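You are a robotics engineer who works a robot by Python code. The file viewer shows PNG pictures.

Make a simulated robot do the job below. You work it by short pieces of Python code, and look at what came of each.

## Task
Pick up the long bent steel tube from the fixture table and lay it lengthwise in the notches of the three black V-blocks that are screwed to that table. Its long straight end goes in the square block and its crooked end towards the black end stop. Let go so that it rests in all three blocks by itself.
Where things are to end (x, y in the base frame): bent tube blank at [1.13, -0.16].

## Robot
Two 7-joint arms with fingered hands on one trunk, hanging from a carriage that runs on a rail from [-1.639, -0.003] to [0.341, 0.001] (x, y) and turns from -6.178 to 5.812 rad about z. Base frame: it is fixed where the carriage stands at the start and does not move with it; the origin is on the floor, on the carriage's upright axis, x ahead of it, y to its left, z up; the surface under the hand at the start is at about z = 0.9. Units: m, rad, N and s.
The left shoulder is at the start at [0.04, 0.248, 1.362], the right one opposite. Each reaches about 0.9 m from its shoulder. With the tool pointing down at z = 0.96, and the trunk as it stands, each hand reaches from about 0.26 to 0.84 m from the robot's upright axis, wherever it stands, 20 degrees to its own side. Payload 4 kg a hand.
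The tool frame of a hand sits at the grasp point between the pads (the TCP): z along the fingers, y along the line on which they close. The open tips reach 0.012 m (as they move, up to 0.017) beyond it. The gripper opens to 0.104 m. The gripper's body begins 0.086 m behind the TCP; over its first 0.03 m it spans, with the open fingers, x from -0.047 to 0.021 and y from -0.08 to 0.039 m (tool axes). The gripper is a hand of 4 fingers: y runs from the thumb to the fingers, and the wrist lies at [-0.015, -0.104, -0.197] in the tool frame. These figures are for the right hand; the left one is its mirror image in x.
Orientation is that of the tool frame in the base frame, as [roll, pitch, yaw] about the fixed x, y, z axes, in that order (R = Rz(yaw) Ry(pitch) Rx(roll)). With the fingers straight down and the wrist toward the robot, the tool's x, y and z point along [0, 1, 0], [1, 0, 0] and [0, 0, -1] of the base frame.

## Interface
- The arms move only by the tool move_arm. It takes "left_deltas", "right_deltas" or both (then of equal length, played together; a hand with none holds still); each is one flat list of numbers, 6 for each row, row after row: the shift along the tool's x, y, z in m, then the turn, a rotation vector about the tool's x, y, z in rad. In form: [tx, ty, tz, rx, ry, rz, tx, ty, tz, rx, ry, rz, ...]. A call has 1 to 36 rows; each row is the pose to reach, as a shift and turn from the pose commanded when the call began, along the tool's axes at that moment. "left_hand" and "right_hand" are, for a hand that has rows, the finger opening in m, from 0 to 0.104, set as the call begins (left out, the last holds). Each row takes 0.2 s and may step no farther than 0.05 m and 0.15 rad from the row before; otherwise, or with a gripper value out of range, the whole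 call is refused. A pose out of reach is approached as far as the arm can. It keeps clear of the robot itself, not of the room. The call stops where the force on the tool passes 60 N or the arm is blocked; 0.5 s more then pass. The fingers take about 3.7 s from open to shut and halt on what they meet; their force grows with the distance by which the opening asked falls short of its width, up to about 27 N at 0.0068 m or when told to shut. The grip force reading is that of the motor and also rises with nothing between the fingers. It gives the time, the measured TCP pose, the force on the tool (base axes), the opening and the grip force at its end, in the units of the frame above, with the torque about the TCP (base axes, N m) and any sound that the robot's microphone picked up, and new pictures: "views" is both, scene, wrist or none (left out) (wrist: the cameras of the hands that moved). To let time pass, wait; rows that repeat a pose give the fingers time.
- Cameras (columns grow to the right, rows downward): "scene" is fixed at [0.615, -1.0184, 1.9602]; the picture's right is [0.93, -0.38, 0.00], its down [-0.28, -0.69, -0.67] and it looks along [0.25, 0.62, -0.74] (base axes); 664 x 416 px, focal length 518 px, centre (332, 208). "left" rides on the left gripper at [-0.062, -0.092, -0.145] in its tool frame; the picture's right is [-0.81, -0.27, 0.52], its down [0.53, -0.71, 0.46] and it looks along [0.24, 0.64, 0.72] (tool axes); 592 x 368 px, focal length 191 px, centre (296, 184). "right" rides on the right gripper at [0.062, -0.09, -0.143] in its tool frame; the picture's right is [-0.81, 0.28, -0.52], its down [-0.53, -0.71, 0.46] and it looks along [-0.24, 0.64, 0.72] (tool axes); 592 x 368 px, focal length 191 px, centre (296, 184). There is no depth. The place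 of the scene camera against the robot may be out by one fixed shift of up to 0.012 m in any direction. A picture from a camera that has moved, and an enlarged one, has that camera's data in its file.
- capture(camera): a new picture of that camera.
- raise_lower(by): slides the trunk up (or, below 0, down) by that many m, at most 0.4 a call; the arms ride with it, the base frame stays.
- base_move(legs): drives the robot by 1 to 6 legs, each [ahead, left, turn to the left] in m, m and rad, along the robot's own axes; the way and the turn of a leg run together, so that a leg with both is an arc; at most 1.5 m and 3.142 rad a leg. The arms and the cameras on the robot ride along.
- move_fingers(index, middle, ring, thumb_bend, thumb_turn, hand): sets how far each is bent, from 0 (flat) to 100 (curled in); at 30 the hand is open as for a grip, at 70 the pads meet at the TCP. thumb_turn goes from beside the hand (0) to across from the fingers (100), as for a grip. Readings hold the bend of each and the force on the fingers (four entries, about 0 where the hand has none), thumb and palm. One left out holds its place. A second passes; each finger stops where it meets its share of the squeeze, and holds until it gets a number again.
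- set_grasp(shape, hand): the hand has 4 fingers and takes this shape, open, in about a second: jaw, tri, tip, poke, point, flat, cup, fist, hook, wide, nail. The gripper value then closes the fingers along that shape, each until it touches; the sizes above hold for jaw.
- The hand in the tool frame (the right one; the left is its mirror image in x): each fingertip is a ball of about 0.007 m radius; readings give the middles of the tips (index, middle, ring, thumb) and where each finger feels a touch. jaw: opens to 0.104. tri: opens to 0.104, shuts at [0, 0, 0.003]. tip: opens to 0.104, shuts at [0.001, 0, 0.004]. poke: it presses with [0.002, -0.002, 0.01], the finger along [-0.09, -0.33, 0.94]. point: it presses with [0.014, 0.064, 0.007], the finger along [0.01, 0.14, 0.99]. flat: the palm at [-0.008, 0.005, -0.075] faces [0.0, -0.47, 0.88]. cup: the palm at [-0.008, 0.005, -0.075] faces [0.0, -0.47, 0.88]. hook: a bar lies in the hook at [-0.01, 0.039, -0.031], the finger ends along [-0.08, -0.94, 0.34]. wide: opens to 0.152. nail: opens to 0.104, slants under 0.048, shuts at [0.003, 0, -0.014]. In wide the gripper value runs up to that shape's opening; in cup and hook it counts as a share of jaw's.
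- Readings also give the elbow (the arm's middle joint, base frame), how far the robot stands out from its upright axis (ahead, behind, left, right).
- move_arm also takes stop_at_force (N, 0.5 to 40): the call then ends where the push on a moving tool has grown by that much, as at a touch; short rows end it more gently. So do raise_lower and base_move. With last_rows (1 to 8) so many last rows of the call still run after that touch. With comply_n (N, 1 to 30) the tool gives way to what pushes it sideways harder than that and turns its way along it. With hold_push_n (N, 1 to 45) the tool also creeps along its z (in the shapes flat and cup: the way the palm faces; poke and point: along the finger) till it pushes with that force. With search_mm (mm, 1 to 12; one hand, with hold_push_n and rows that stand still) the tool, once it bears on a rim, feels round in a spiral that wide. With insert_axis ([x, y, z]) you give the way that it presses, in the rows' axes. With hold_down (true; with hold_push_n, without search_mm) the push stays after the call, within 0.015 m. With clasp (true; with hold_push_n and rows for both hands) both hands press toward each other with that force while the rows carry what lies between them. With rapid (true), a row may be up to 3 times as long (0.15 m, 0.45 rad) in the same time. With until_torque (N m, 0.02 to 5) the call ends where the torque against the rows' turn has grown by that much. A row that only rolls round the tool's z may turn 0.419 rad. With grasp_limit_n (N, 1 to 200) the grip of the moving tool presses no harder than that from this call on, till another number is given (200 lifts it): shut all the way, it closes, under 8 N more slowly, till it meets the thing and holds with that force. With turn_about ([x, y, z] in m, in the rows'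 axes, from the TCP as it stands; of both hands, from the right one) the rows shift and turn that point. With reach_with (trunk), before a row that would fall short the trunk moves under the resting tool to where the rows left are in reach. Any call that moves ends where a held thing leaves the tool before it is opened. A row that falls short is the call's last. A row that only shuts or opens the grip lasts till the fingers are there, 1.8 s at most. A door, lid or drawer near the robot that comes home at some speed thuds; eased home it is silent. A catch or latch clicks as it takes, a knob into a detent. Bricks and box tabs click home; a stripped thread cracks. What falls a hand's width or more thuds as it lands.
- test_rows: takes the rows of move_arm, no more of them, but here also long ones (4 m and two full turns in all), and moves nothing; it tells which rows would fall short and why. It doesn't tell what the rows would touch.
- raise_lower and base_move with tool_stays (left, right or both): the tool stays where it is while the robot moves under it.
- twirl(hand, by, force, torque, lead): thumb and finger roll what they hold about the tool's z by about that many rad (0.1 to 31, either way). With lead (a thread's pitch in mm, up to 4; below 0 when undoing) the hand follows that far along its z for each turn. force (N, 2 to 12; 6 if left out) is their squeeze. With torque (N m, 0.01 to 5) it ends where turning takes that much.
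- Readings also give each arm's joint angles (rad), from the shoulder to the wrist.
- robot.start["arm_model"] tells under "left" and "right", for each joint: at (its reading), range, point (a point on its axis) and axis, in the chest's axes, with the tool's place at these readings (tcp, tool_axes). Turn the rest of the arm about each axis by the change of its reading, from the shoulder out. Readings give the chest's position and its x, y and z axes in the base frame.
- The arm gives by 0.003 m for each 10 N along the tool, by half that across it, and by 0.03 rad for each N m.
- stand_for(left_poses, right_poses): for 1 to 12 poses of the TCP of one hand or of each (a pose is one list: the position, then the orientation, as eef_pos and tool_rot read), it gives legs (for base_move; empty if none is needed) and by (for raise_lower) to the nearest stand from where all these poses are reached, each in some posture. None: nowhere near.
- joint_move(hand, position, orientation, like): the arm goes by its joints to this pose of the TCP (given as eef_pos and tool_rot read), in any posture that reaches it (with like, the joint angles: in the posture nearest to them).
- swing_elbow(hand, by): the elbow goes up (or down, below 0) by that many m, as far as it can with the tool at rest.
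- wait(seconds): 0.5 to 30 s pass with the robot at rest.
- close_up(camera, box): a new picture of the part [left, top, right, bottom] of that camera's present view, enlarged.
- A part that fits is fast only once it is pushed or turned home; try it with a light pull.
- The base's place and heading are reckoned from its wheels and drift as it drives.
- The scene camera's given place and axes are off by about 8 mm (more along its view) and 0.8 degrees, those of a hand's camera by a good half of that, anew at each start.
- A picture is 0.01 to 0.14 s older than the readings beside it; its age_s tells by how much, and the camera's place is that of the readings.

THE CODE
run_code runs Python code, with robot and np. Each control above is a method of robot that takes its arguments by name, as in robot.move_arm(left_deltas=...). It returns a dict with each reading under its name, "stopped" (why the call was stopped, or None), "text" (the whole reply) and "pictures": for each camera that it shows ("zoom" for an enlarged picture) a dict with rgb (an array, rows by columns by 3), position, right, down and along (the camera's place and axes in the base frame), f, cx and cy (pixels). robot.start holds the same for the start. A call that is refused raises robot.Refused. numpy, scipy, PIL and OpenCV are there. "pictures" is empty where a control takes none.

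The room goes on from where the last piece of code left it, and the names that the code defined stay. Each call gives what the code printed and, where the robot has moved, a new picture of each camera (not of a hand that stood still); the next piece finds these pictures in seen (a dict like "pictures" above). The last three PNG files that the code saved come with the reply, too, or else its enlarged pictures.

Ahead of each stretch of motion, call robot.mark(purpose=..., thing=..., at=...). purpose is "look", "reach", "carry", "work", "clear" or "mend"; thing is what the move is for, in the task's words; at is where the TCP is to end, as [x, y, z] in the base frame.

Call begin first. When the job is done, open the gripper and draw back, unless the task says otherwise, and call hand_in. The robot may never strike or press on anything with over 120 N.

Request:
begin()

```text
The code runs in /workdir/runs/start0.
time_s: 0.0
left_eef_pos: [0.4557, -0.062, 1.1749]
left_tool_rot: [-3.141, 0.0, 1.571]
left_force: [-0.6, 1.4, 0.1]
left_wrist_torque: [0.03, -0.02, 0.01]
left_gripper_width: 0.1038
left_grip_force: 0.1
left_shape: jaw
left_bend: [30.0, 30.0, 30.0, 30.0, 97.0]
left_finger forces: [0.0, 0.0, 0.1, 0.0, 0.1, 0.0]
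left_fingertips: [[-0.0058, 0.0584, 0.0036], [0.0108, 0.059, 0.0042], [0.0274, 0.0595, 0.0003], [-0.0005, -0.0591, 0.0022]]
left_joint angles: [0.986, 0.108, -1.058, 1.958, 0.386, -2.009, 1.196]
left_elbow: [0.3167, 0.2552, 1.198]
right_eef_pos: [0.403, -0.4912, 1.1702]
right_tool_rot: [-3.141, -0.003, 1.57]
right_force: [0.5, -0.1, 0.4]
right_wrist_torque: [-0.01, -0.01, -0.02]
right_gripper_width: 0.1038
right_grip_force: 0.0
right_shape: jaw
right_bend: [30.0, 30.0, 30.0, 30.0, 97.0]
right_finger forces: [0.0, 0.1, 0.1, 0.0, 0.0, 0.0]
right_fingertips: [[0.0054, 0.0576, 0.0027], [-0.0105, 0.0589, 0.0038], [-0.0284, 0.0588, 0.0011], [-0.0004, -0.0587, 0.0015]]
right_joint angles: [0.0, 2.559, -0.688, 2.185, 0.358, 0.124, 1.918]
right_elbow: [0.0644, -0.4426, 1.6209]
trunk travel left (down, up): [-0.484, 0.279]
robot x, y, heading: [-0.0016, 0.0008, -0.004]
stands out: [0.531, 0.094, 0.332, 0.557]
chest position: [0.0001, -0.0004, 1.3617]
chest axes: [[1.0, 0.0, 0.0], [0.0, 1.0, 0.0], [0.0, 0.0, 1.0]]
at 0 s; pictures: scene, right, left
```

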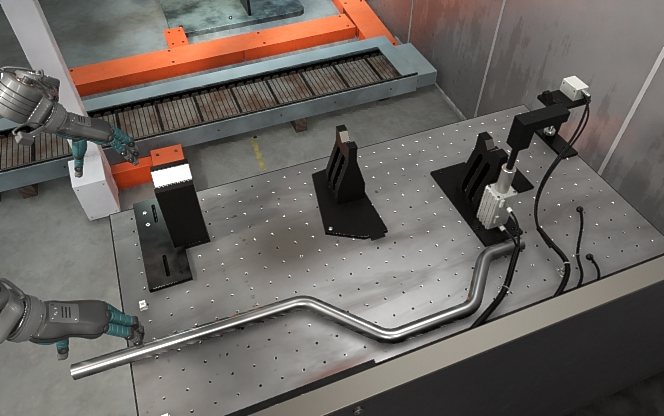

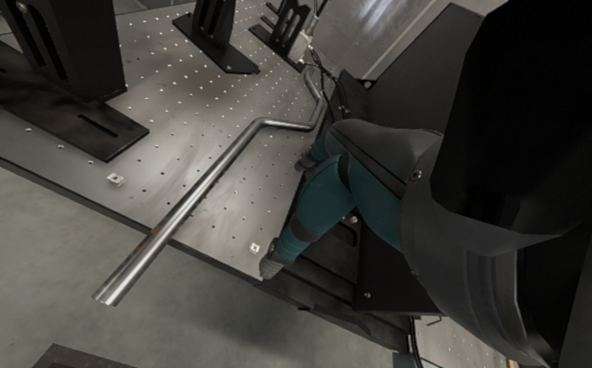

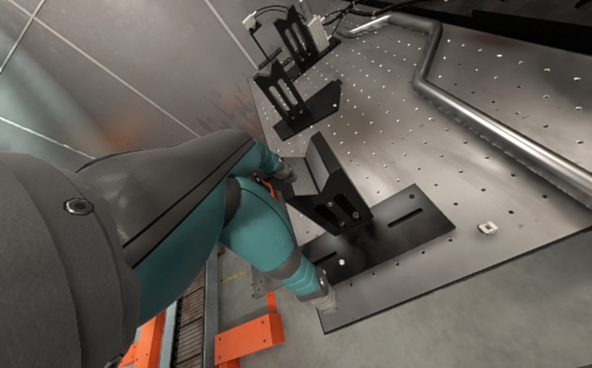

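```python
from PIL import Image
import pickle
print(robot.start.keys())
P0 = robot.start['pictures']
for k,v in P0.items():
    print(k, {a:b for a,b in v.items() if a!='rgb'})
print(robot.start['arm_model'])
def save(p,name): Image.fromarray(np.asarray(p['rgb']).astype(np.uint8)).save(name)
Z={}
for nm,box in [('s1',[110,130,270,300]),('s2',[290,110,410,250]),('s3',[420,60,620,260])]:
    r=robot.close_up(camera='scene',box=box)
    Z[nm]=r['pictures']['zoom']; save(Z[nm],nm+'.png')
    print({a:b for a,b in Z[nm].items() if a!='rgb'}, Z[nm]['rgb'].shape)
```

```text
dict_keys(['stopped', 'text', 'time_s', 'left_eef_pos', 'left_tool_rot', 'left_force', 'left_wrist_torque', 'left_gripper_width', 'left_grip_force', 'left_shape', 'left_bend', 'left_finger forces', 'left_fingertips', 'left_joint angles', 'left_elbow', 'right_eef_pos', 'right_tool_rot', 'right_force', 'right_wrist_torque', 'right_gripper_width', 'right_grip_force', 'right_shape', 'right_bend', 'right_finger forces', 'right_fingertips', 'right_joint angles', 'right_elbow', 'trunk travel left (down, up)', 'robot x, y, heading', 'stands out', 'chest position', 'chest axes', 'pictures', 'arm_model'])
scene {'position': array([ 0.615 , -1.0184,  1.9602]), 'right': array([ 0.9263, -0.3767,  0.    ]), 'down': array([-0.2795, -0.6873, -0.6705]), 'along': array([ 0.2525,  0.6211, -0.7419]), 'f': 517.9, 'cx': 332.0, 'cy': 208.0, 'age_s': 0.039}
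right {'position': array([ 0.3139, -0.4297,  1.3123]), 'right': array([ 0.2769, -0.8105,  0.5163]), 'down': array([-0.7127, -0.5336, -0.4554]), 'along': array([ 0.6445, -0.2419, -0.7253]), 'f': 191.3, 'cx': 296.0, 'cy': 184.0, 'age_s': 0.025}
left {'position': array([ 0.3642, -0.1251,  1.3202]), 'right': array([-0.2748, -0.8105, -0.5172]), 'down': array([-0.7137,  0.5324, -0.4551]), 'along': array([ 0.6443,  0.2441, -0.7248]), 'f': 191.3, 'cx': 296.0, 'cy': 184.0, 'age_s': 0.025}
{'left': {'at': [0.98611, 0.10769, -1.05697, 1.95826, 0.38554, -2.00887, 1.19538], 'range': [[-1.15192, 2.96706], [-0.40143, 2.56563], [-2.56563, 2.56563], [0.03491, 2.51327], [-2.86234, 2.86234], [-2.00713, 2.00713], [-3.00197, 3.00197]], 'point': [[0.04, 0.1765, 0.0], [0.04, 0.2483, 0.0], [0.1207, 0.2587, -0.0534], [0.3198, 0.2565, -0.167], [0.3486, 0.1547, -0.1178], [0.351, -0.0466, 0.011], [0.3841, -0.0466, -0.0329]], 'axis': [[0.0, -1.0, 0.0], [0.5519, 0.0, 0.8339], [-0.8291, -0.1074, 0.5487], [-0.4366, -0.4887, -0.7553], [-0.0101, 0.8422, -0.539], [-0.7429, -0.3671, -0.5597], [-0.6018, 0.0002, 0.7986]], 'slides': [False, False, False, False, False, False, False], 'tcp': [0.4554, -0.0616, -0.1862], 'tool_axes': [[-0.0002, 1.0, -0.0005], [1.0, 0.0002, 0.0], [0.0, -0.0005, -1.0]]}, 'right': {'at': [-0.00017, 2.55883, -0.68766, 2.18585, 0.35692, 0.12462, 1.91864], 'range': [[-1.15192, 2.96706], [-0.40143, 2.56563], [-2.56563, 2.56563], [0.03491, 2.51327], [-2.86234, 2.86234], [-2.00713, 2.00713], [-3.00197, 3.00197]], 'point': [[0.04, -0.1765, 0.0], [0.04, -0.2483, 0.0], [0.04, -0.3018, 0.0813], [0.0638, -0.4431, 0.2602], [0.1485, -0.4793, 0.1887], [0.2994, -0.5069, 0.0053], [0.3325, -0.5068, -0.0386]], 'axis': [[0.0, -1.0, 0.0], [-1.0, 0.0, 0.0002], [0.0002, -0.5503, 0.835], [0.6347, 0.6453,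 0.4251], [0.631, -0.1153, -0.7671], [0.7506, 0.3407, 0.5662], [0.6018, 0.0016, -0.7987]], 'slides': [False, False, False, False, False, False, False], 'tcp': [0.4038, -0.4915, -0.1919], 'tool_axes': [[-0.0008, 1.0, 0.0013], [1.0, 0.0008, -0.0001], [-0.0001, 0.0013, -1.0]]}}
{'position': array([ 0.615 , -1.0184,  1.9602]), 'right': array([ 0.9263, -0.3767,  0.    ]), 'down': array([-0.2795, -0.6873, -0.6705]), 'along': array([ 0.2525,  0.6211, -0.7419]), 'f': 1267.4, 'cx': 679.5, 'cy': 190.9, 'age_s': 0.039} (416, 664, 3)
{'position': array([ 0.615 , -1.0184,  1.9602]), 'right': array([ 0.9263, -0.3767,  0.    ]), 'down': array([-0.2795, -0.6873, -0.6705]), 'along': array([ 0.2525,  0.6211, -0.7419]), 'f': 1539.0, 'cx': 278.5, 'cy': 291.2, 'age_s': 0.039} (416, 664, 3)
{'position': array([ 0.615 , -1.0184,  1.9602]), 'right': array([ 0.9263, -0.3767,  0.    ]), 'down': array([-0.2795, -0.6873, -0.6705]), 'along': array([ 0.2525,  0.6211, -0.7419]), 'f': 1077.3, 'cx': -26.6, 'cy': 307.8, 'age_s': 0.039} (416, 664, 3)
at 0 s; pictures: s1.png, s2.png, s3.png
```

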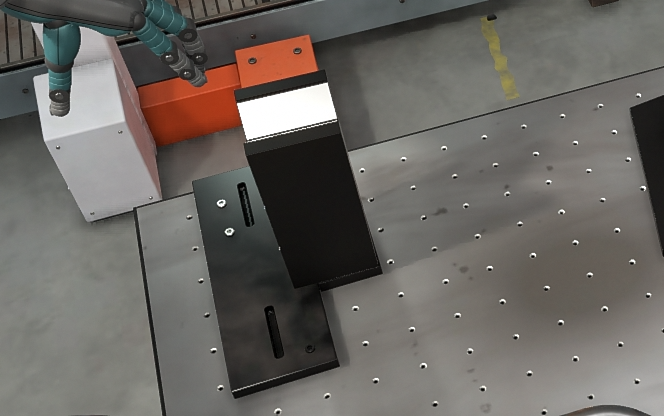

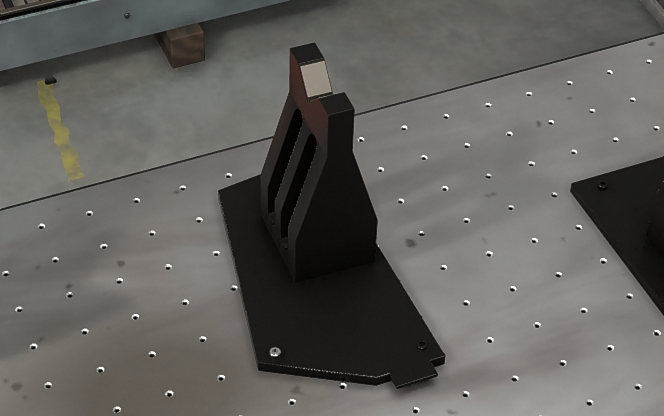

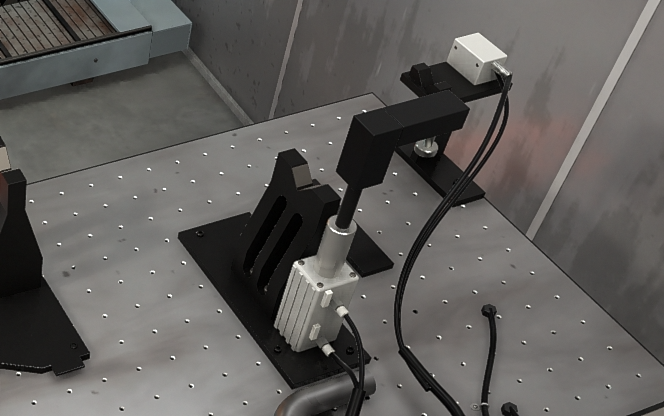

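```python
def cu(nm,cam,box):
    r=robot.close_up(camera=cam,box=box)
    Z[nm]=r['pictures']['zoom']; save(Z[nm],nm+'.png')
    print(nm,{a:b for a,b in Z[nm].items() if a in('f','cx','cy')}, Z[nm]['rgb'].shape)
cu('t1','scene',[50,260,300,416])
cu('t2','scene',[250,240,450,365])
cu('t3','scene',[400,220,570,330])
```

```text
t1 {'f': 1375.6, 'cx': 749.0, 'cy': -136.4} (416, 664, 3)
t2 {'f': 1719.5, 'cx': 272.2, 'cy': -105.7} (416, 664, 3)
t3 {'f': 1958.7, 'cx': -246.6, 'cy': -45.4} (416, 664, 3)
at 0 s; pictures: t1.png, t2.png, t3.png
```

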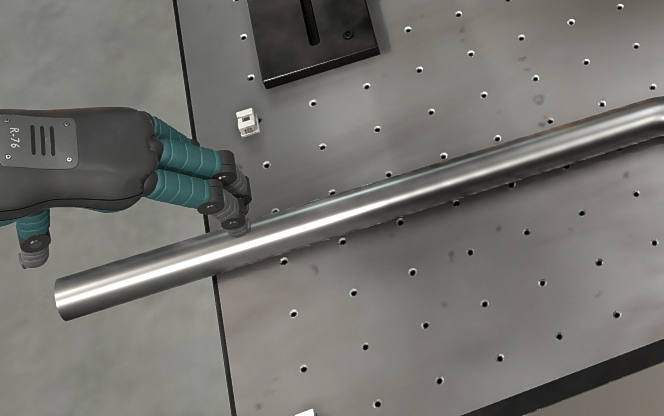

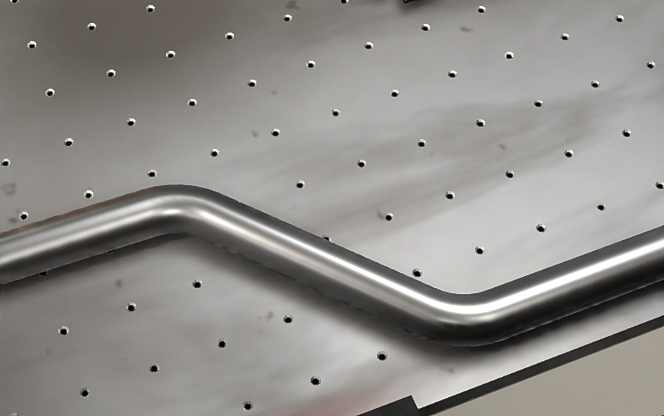

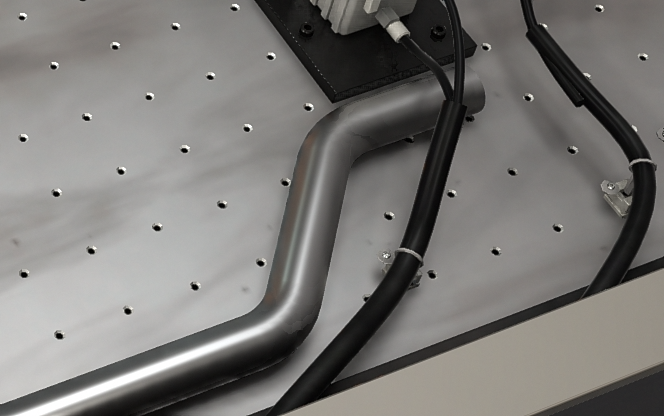

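```python
cu('l1','left',[230,0,390,100])
cu('l2','left',[230,50,390,150])
cu('l3','left',[260,120,460,250])
```

```text
l1 {'f': 704.0, 'cx': 244.5, 'cy': 677.1} (368, 592, 3)
l2 {'f': 704.0, 'cx': 244.5, 'cy': 493.1} (368, 592, 3)
l3 {'f': 541.6, 'cx': 114.8, 'cy': 181.2} (368, 592, 3)
at 0 s; pictures: l1.png, l2.png, l3.png
```

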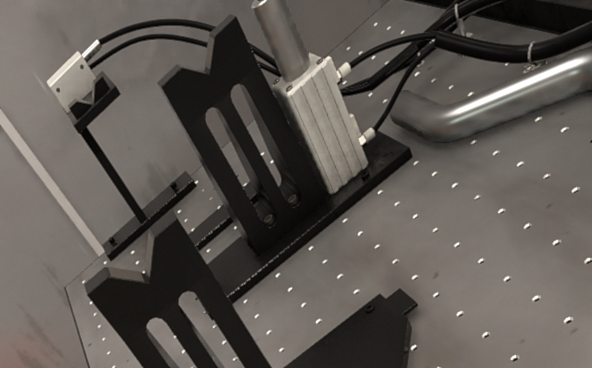

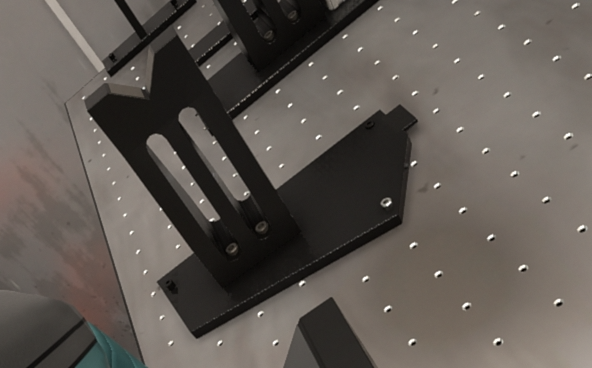

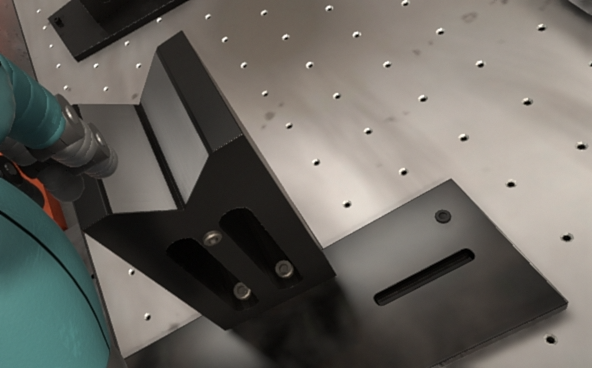

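```python
cu('r1','right',[170,0,350,112])
cu('r2','right',[200,50,360,150])
cu('r3','right',[60,160,300,310])
```

```text
r1 {'f': 628.6, 'cx': 414.3, 'cy': 604.6} (368, 592, 3)
r2 {'f': 704.0, 'cx': 354.9, 'cy': 493.1} (368, 592, 3)
r3 {'f': 469.4, 'cx': 580.6, 'cy': 58.9} (368, 592, 3)
at 0 s; pictures: r1.png, r2.png, r3.png
```

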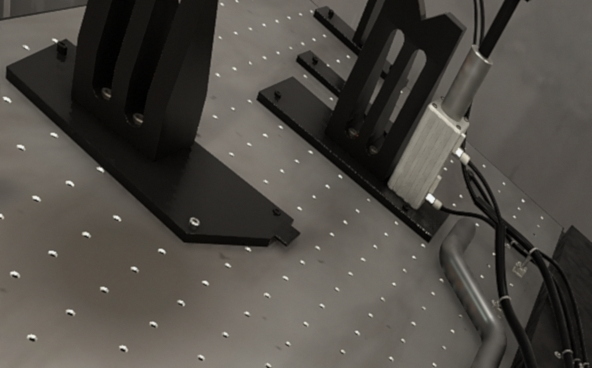

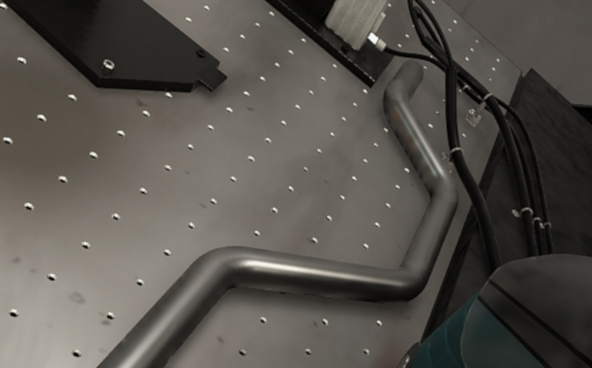

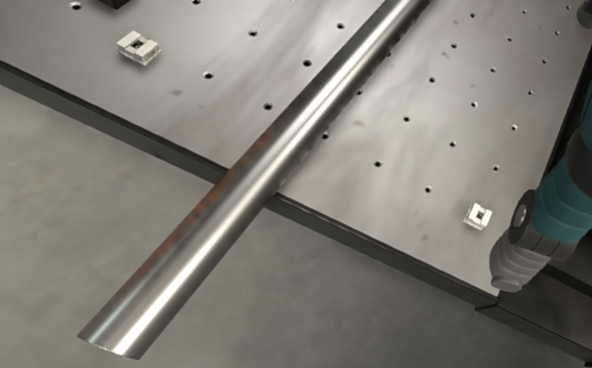

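```python
def ray(p,uv):
    d=np.array(p['along'])+np.array(p['right'])*(uv[0]-p['cx'])/p['f']+np.array(p['down'])*(uv[1]-p['cy'])/p['f']
    return np.array(p['position']),d/np.linalg.norm(d)
def tri(obs):
    A=np.zeros((3,3));b=np.zeros(3);R=[]
    for p,uv in obs:
        o,d=ray(p,uv);M=np.eye(3)-np.outer(d,d);A+=M;b+=M@o;R.append((o,M))
    X=np.linalg.solve(A,b)
    return X,[float(np.linalg.norm(M@(X-o)).round(4)) for o,M in R]
def onz(p,uv,z):
    o,d=ray(p,uv);return o+d*(z-o[2])/d[2]
def proj(p,X):
    v=np.asarray(X)-p['position'];zz=v@p['along']
    return np.stack([p['cx']+p['f']*(v@p['right'])/zz,p['cy']+p['f']*(v@p['down'])/zz],-1)
np.set_printoptions(precision=4,suppress=True,linewidth=160)
print(tri([(Z['s2'],(275,352)),(Z['l2'],(386,203)),(Z['r1'],(195,222))]))
print(tri([(Z['s2'],(421,346)),(Z['l2'],(369,124)),(Z['r1'],(276,212))]))
print(tri([(Z['s1'],(310,349)),(Z['l3'],(443,216))]))
print(tri([(Z['t1'],(248,120)),(Z['r3'],(138,45)),(P0['left'],(487,228))]))
import cv2
def ortho(p,z,x0=0.3,x1=1.9,y0=-0.7,y1=0.2,s=800):
    xs=np.arange(x0,x1,1/s);ys=np.arange(y1,y0,-1/s)
    X,Y=np.meshgrid(xs,ys);uv=proj(p,np.stack([X,Y,np.full_like(X,z)],-1)).astype(np.float32)
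    return cv2.remap(np.asarray(p['rgb']).astype(np.uint8),uv[...,0]-.5,uv[...,1]-.5,cv2.INTER_CUBIC)
cu('s4','scene',[500,65,610,165])
cu('s5','scene',[455,115,565,185])
cu('s6','scene',[290,115,400,185])
```

```text
(array([ 0.9362, -0.2066,  0.9118]), [0.0053, 0.0093, 0.0089])
(array([ 1.0614, -0.2447,  0.9086]), [0.005, 0.0088, 0.0108])
(array([ 0.5399, -0.2034,  0.9096]), [0.0098, 0.0098])
(array([ 0.4409, -0.2563,  0.9152]), [0.009, 0.0076, 0.0148])
s4 {'f': 2154.6, 'cx': -595.7, 'cy': 594.9} (416, 664, 3)
s5 {'f': 3078.0, 'cx': -725.8, 'cy': 552.7} (416, 664, 3)
s6 {'f': 3078.0, 'cx': 254.7, 'cy': 552.7} (416, 664, 3)
at 0 s; pictures: s4.png, s5.png, s6.png
```

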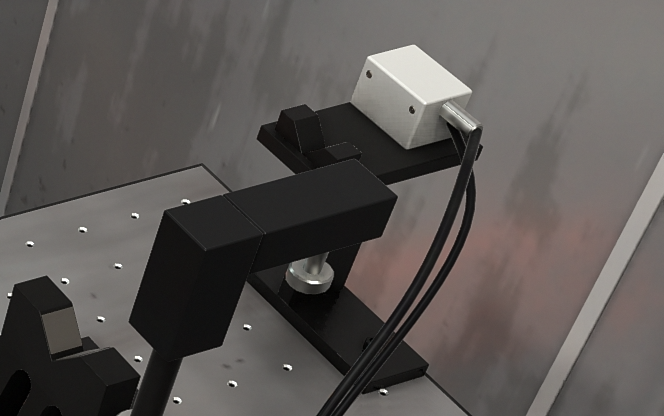

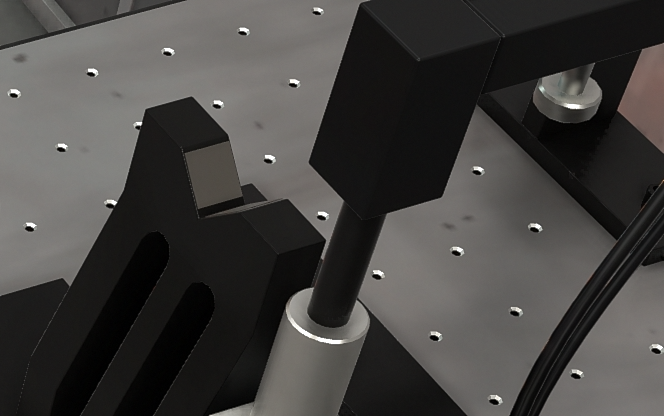

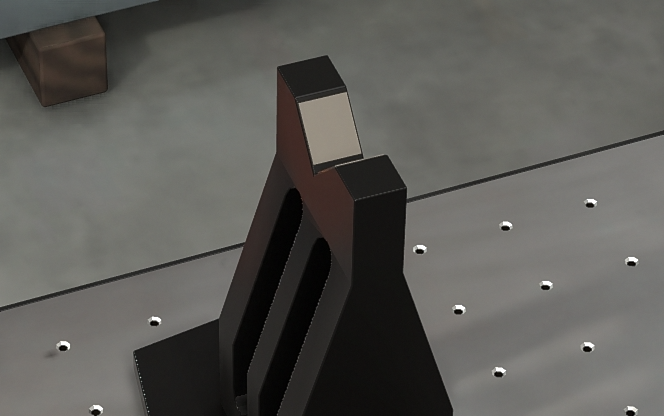

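```python
# high-res mosaics by tiles
def mosaic(cam,base,box,k=4):
    H,W=base['rgb'].shape[:2]
    x0,y0,x1,y1=box
    out=np.zeros(((y1-y0)*k,(x1-x0)*k,3),np.uint8)
    p={a:b for a,b in base.items() if a!='rgb'}
    p['f']=base['f']*k;p['cx']=(base['cx']-x0)*k;p['cy']=(base['cy']-y0)*k
    tw,th=W//k,H//k
    U,V=np.meshgrid(np.arange(out.shape[1])+.5,np.arange(out.shape[0])+.5)
    for ty in range(y0,y1,th):
        for tx in range(x0,x1,tw):
            a=min(tx,W-tw);b=min(ty,H-th)
            z=robot.close_up(camera=cam,box=[a,b,a+tw,b+th])['pictures']['zoom']
            u=(U-p['cx'])/p['f']*z['f']+z['cx'];v=(V-p['cy'])/p['f']*z['f']+z['cy']
            m=(u>=0)&(u<=W)&(v>=0)&(v<=H)
            im=cv2.remap(np.asarray(z['rgb']).astype(np.uint8),(u-.5).astype(np.float32),(v-.5).astype(np.float32),cv2.INTER_LINEAR,borderMode=cv2.BORDER_REPLICATE)
            out[m]=im[m]
    for a in('position','right','down','along'):p[a]=z[a]
    p['rgb']=out
    return p
MS=mosaic('scene',P0['scene'],[0,0,664,416])
ML=mosaic('left',P0['left'],[148,0,592,368])
MR=mosaic('right',P0['right'],[0,0,444,368])
save(MS,'MS.png');save(ML,'ML.png');save(MR,'MR.png')
```

```text
at 0 s; pictures: ML.png, MR.png
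```

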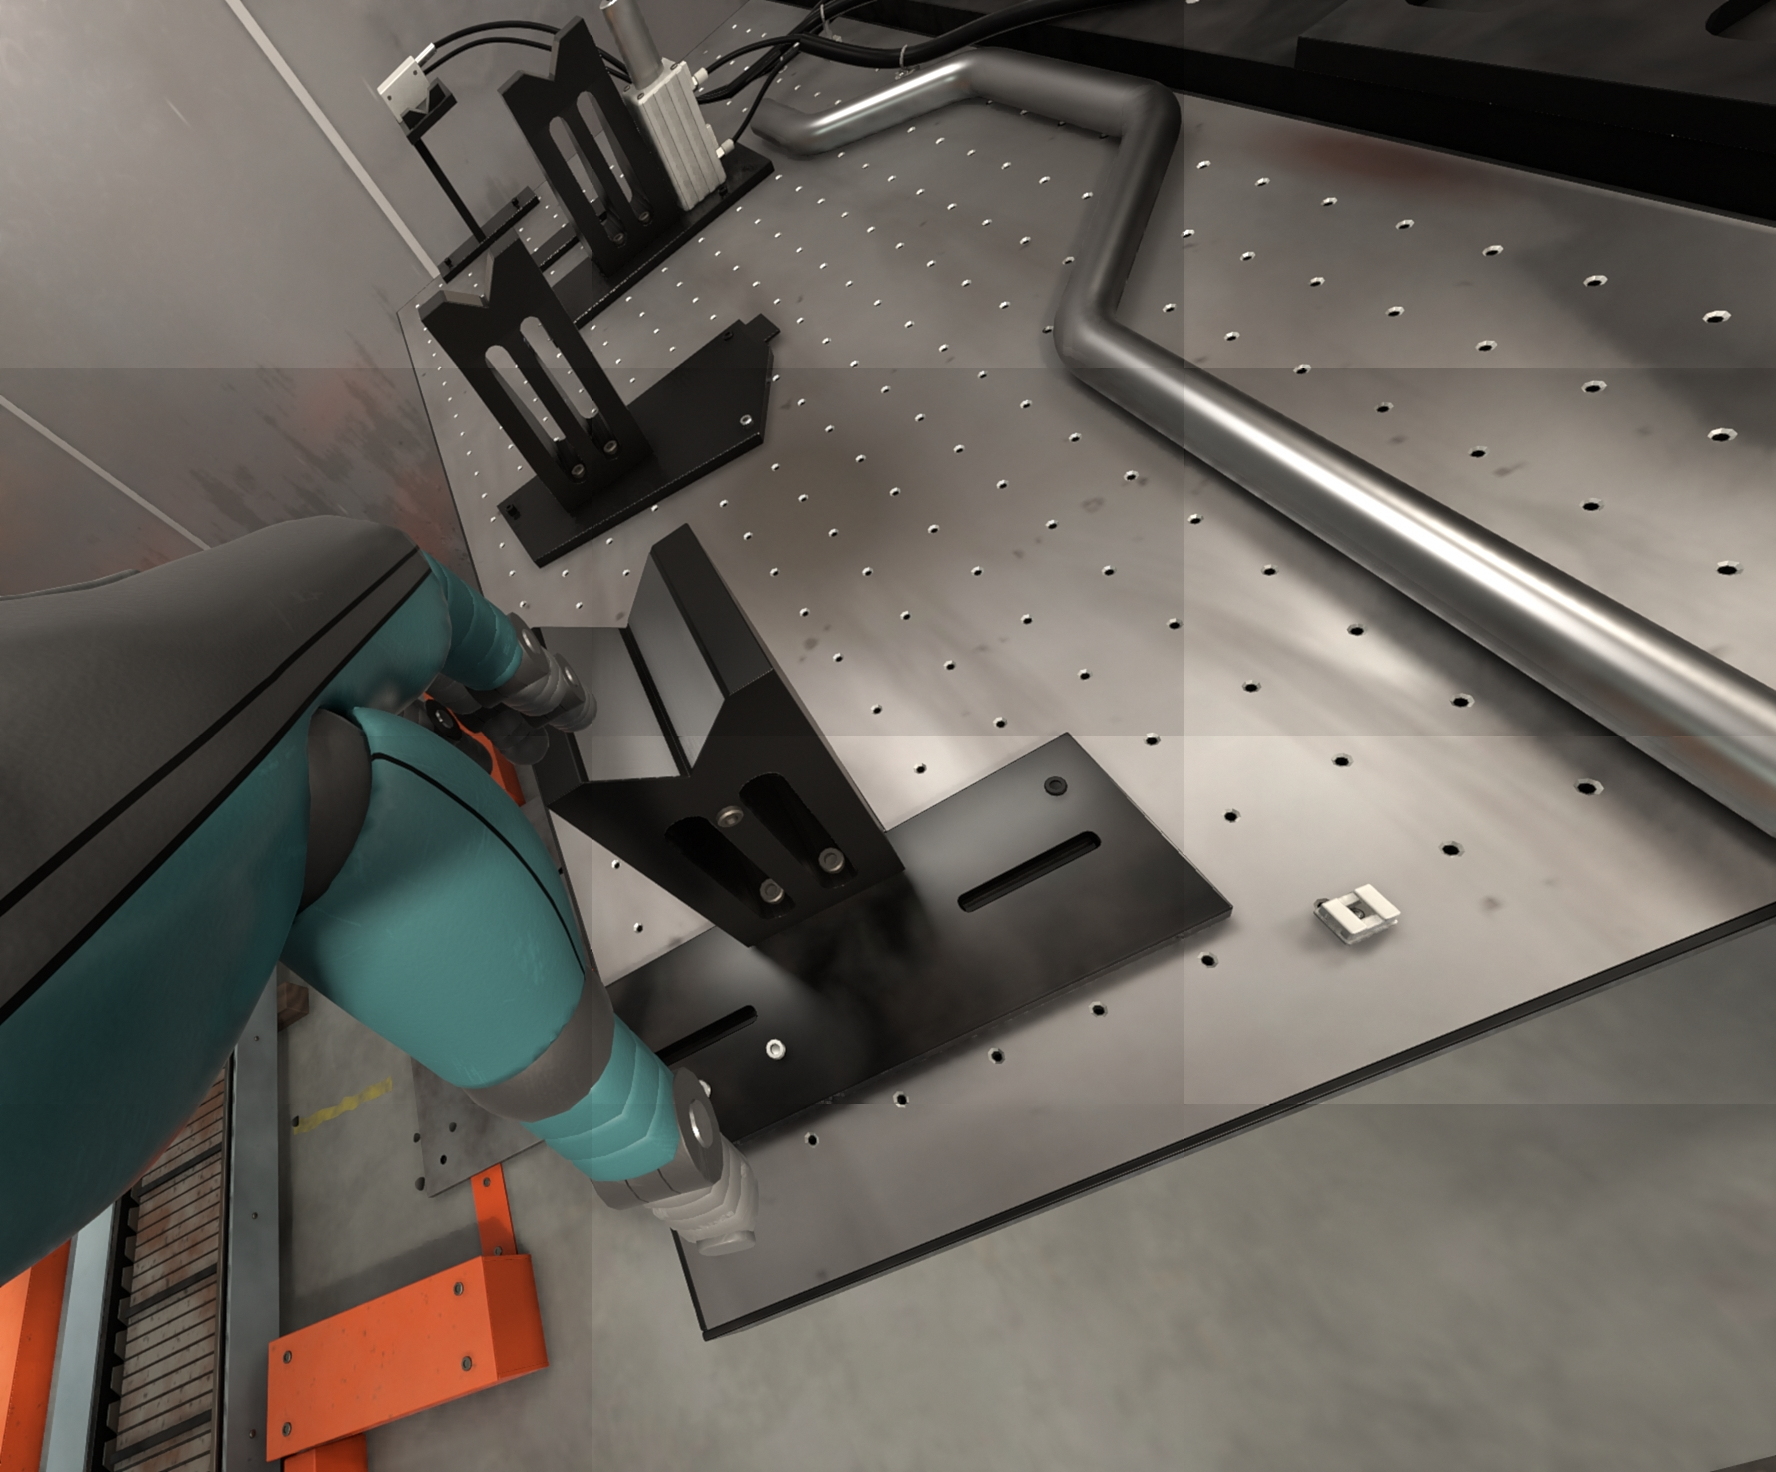

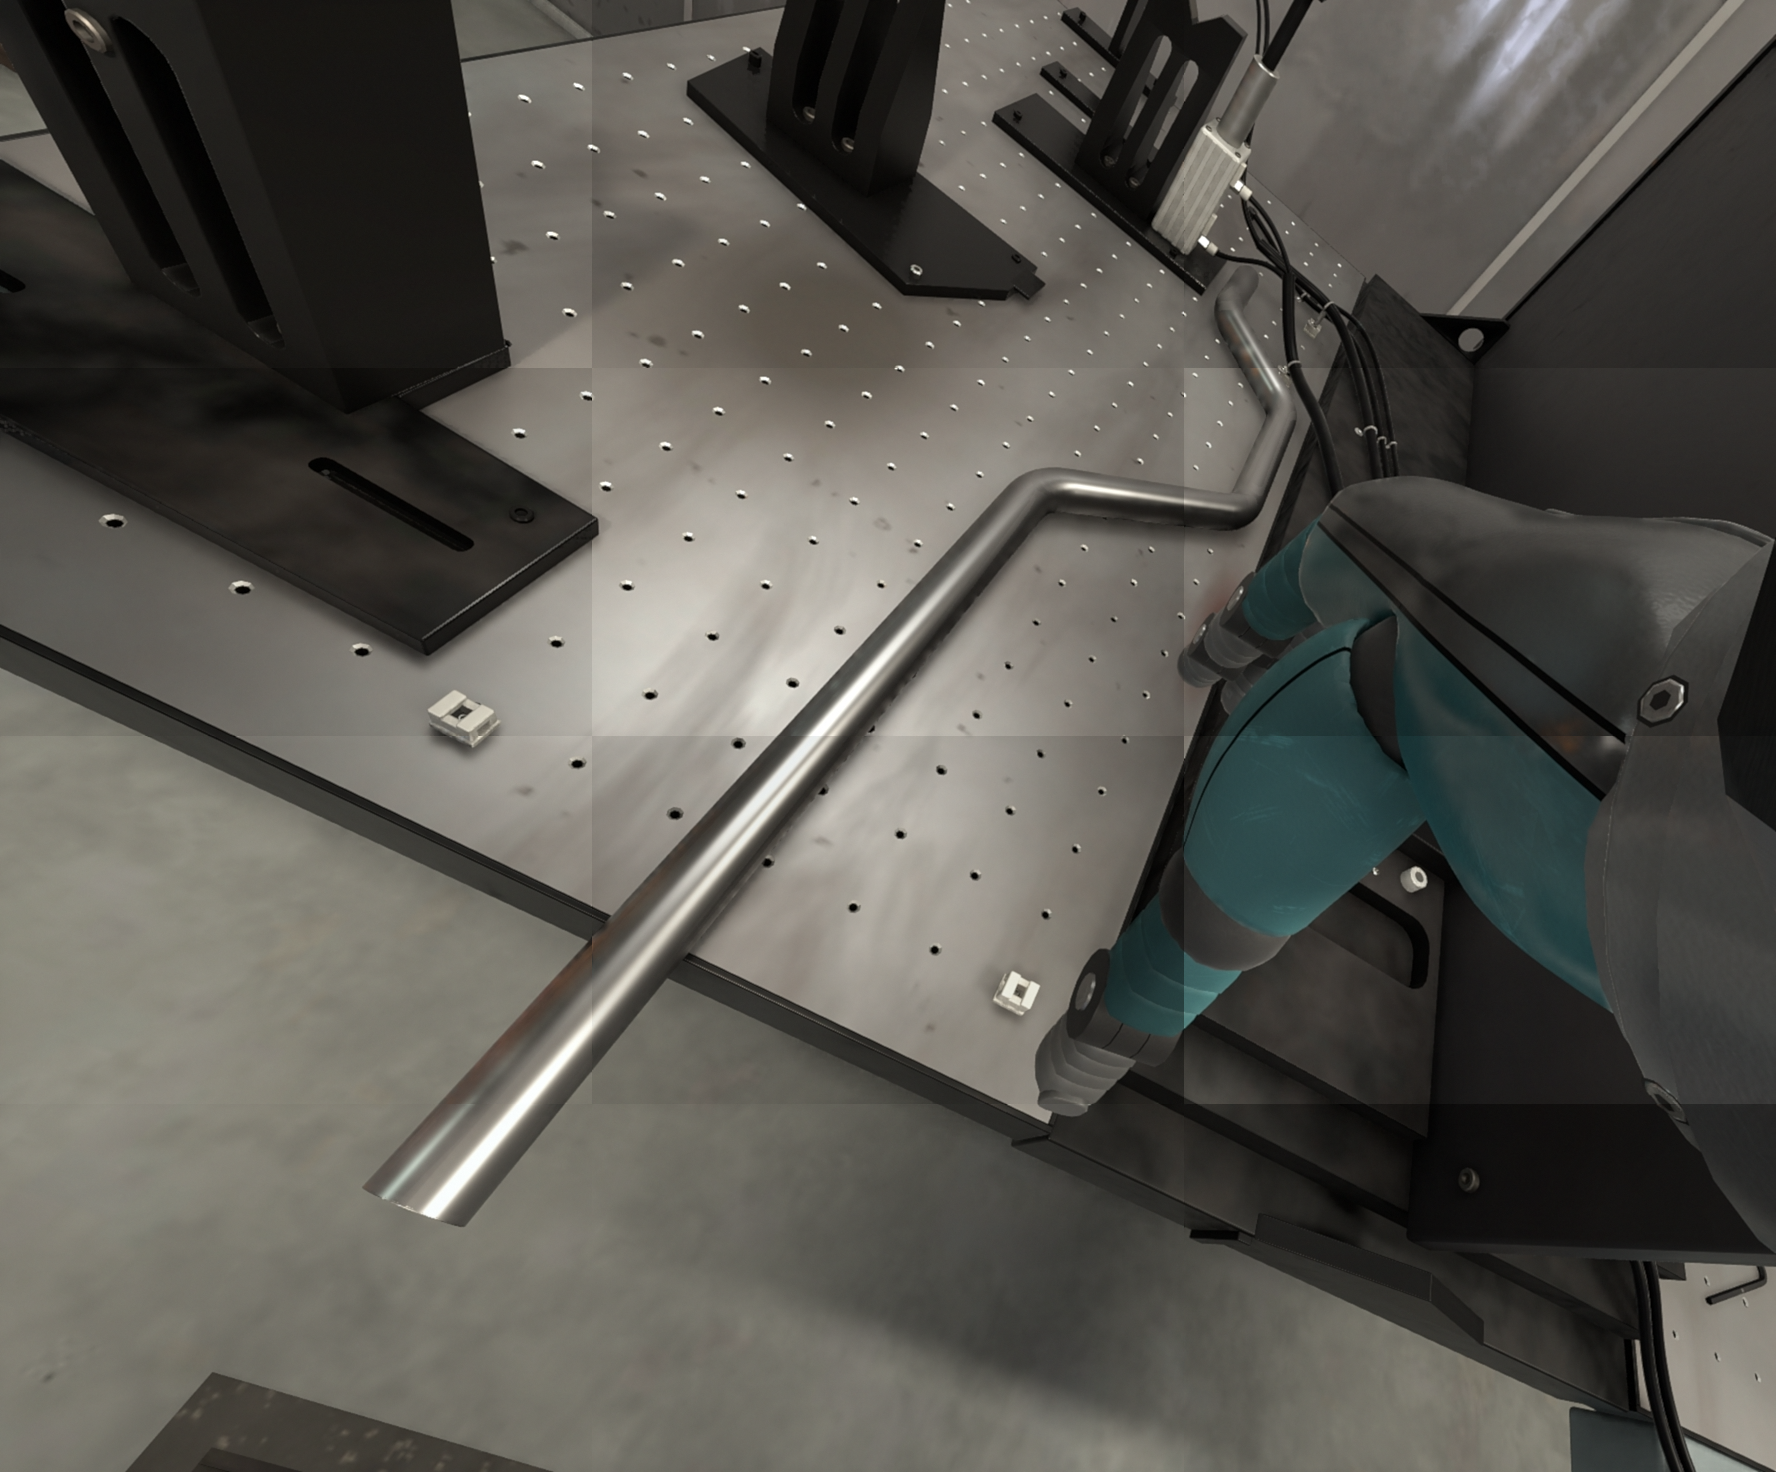

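```python
Image.fromarray(MS['rgb'][200:1664,200:2000]).save('a.png')
Image.fromarray(MS['rgb'][200:1500,1400:2656]).save('b.png')
Image.fromarray(np.vstack([ortho(p,0.9,s=700) for p in(MS,ML,MR)])).save('c.png')
```

```text
at 0 s; pictures: a.png, b.png, c.png
```

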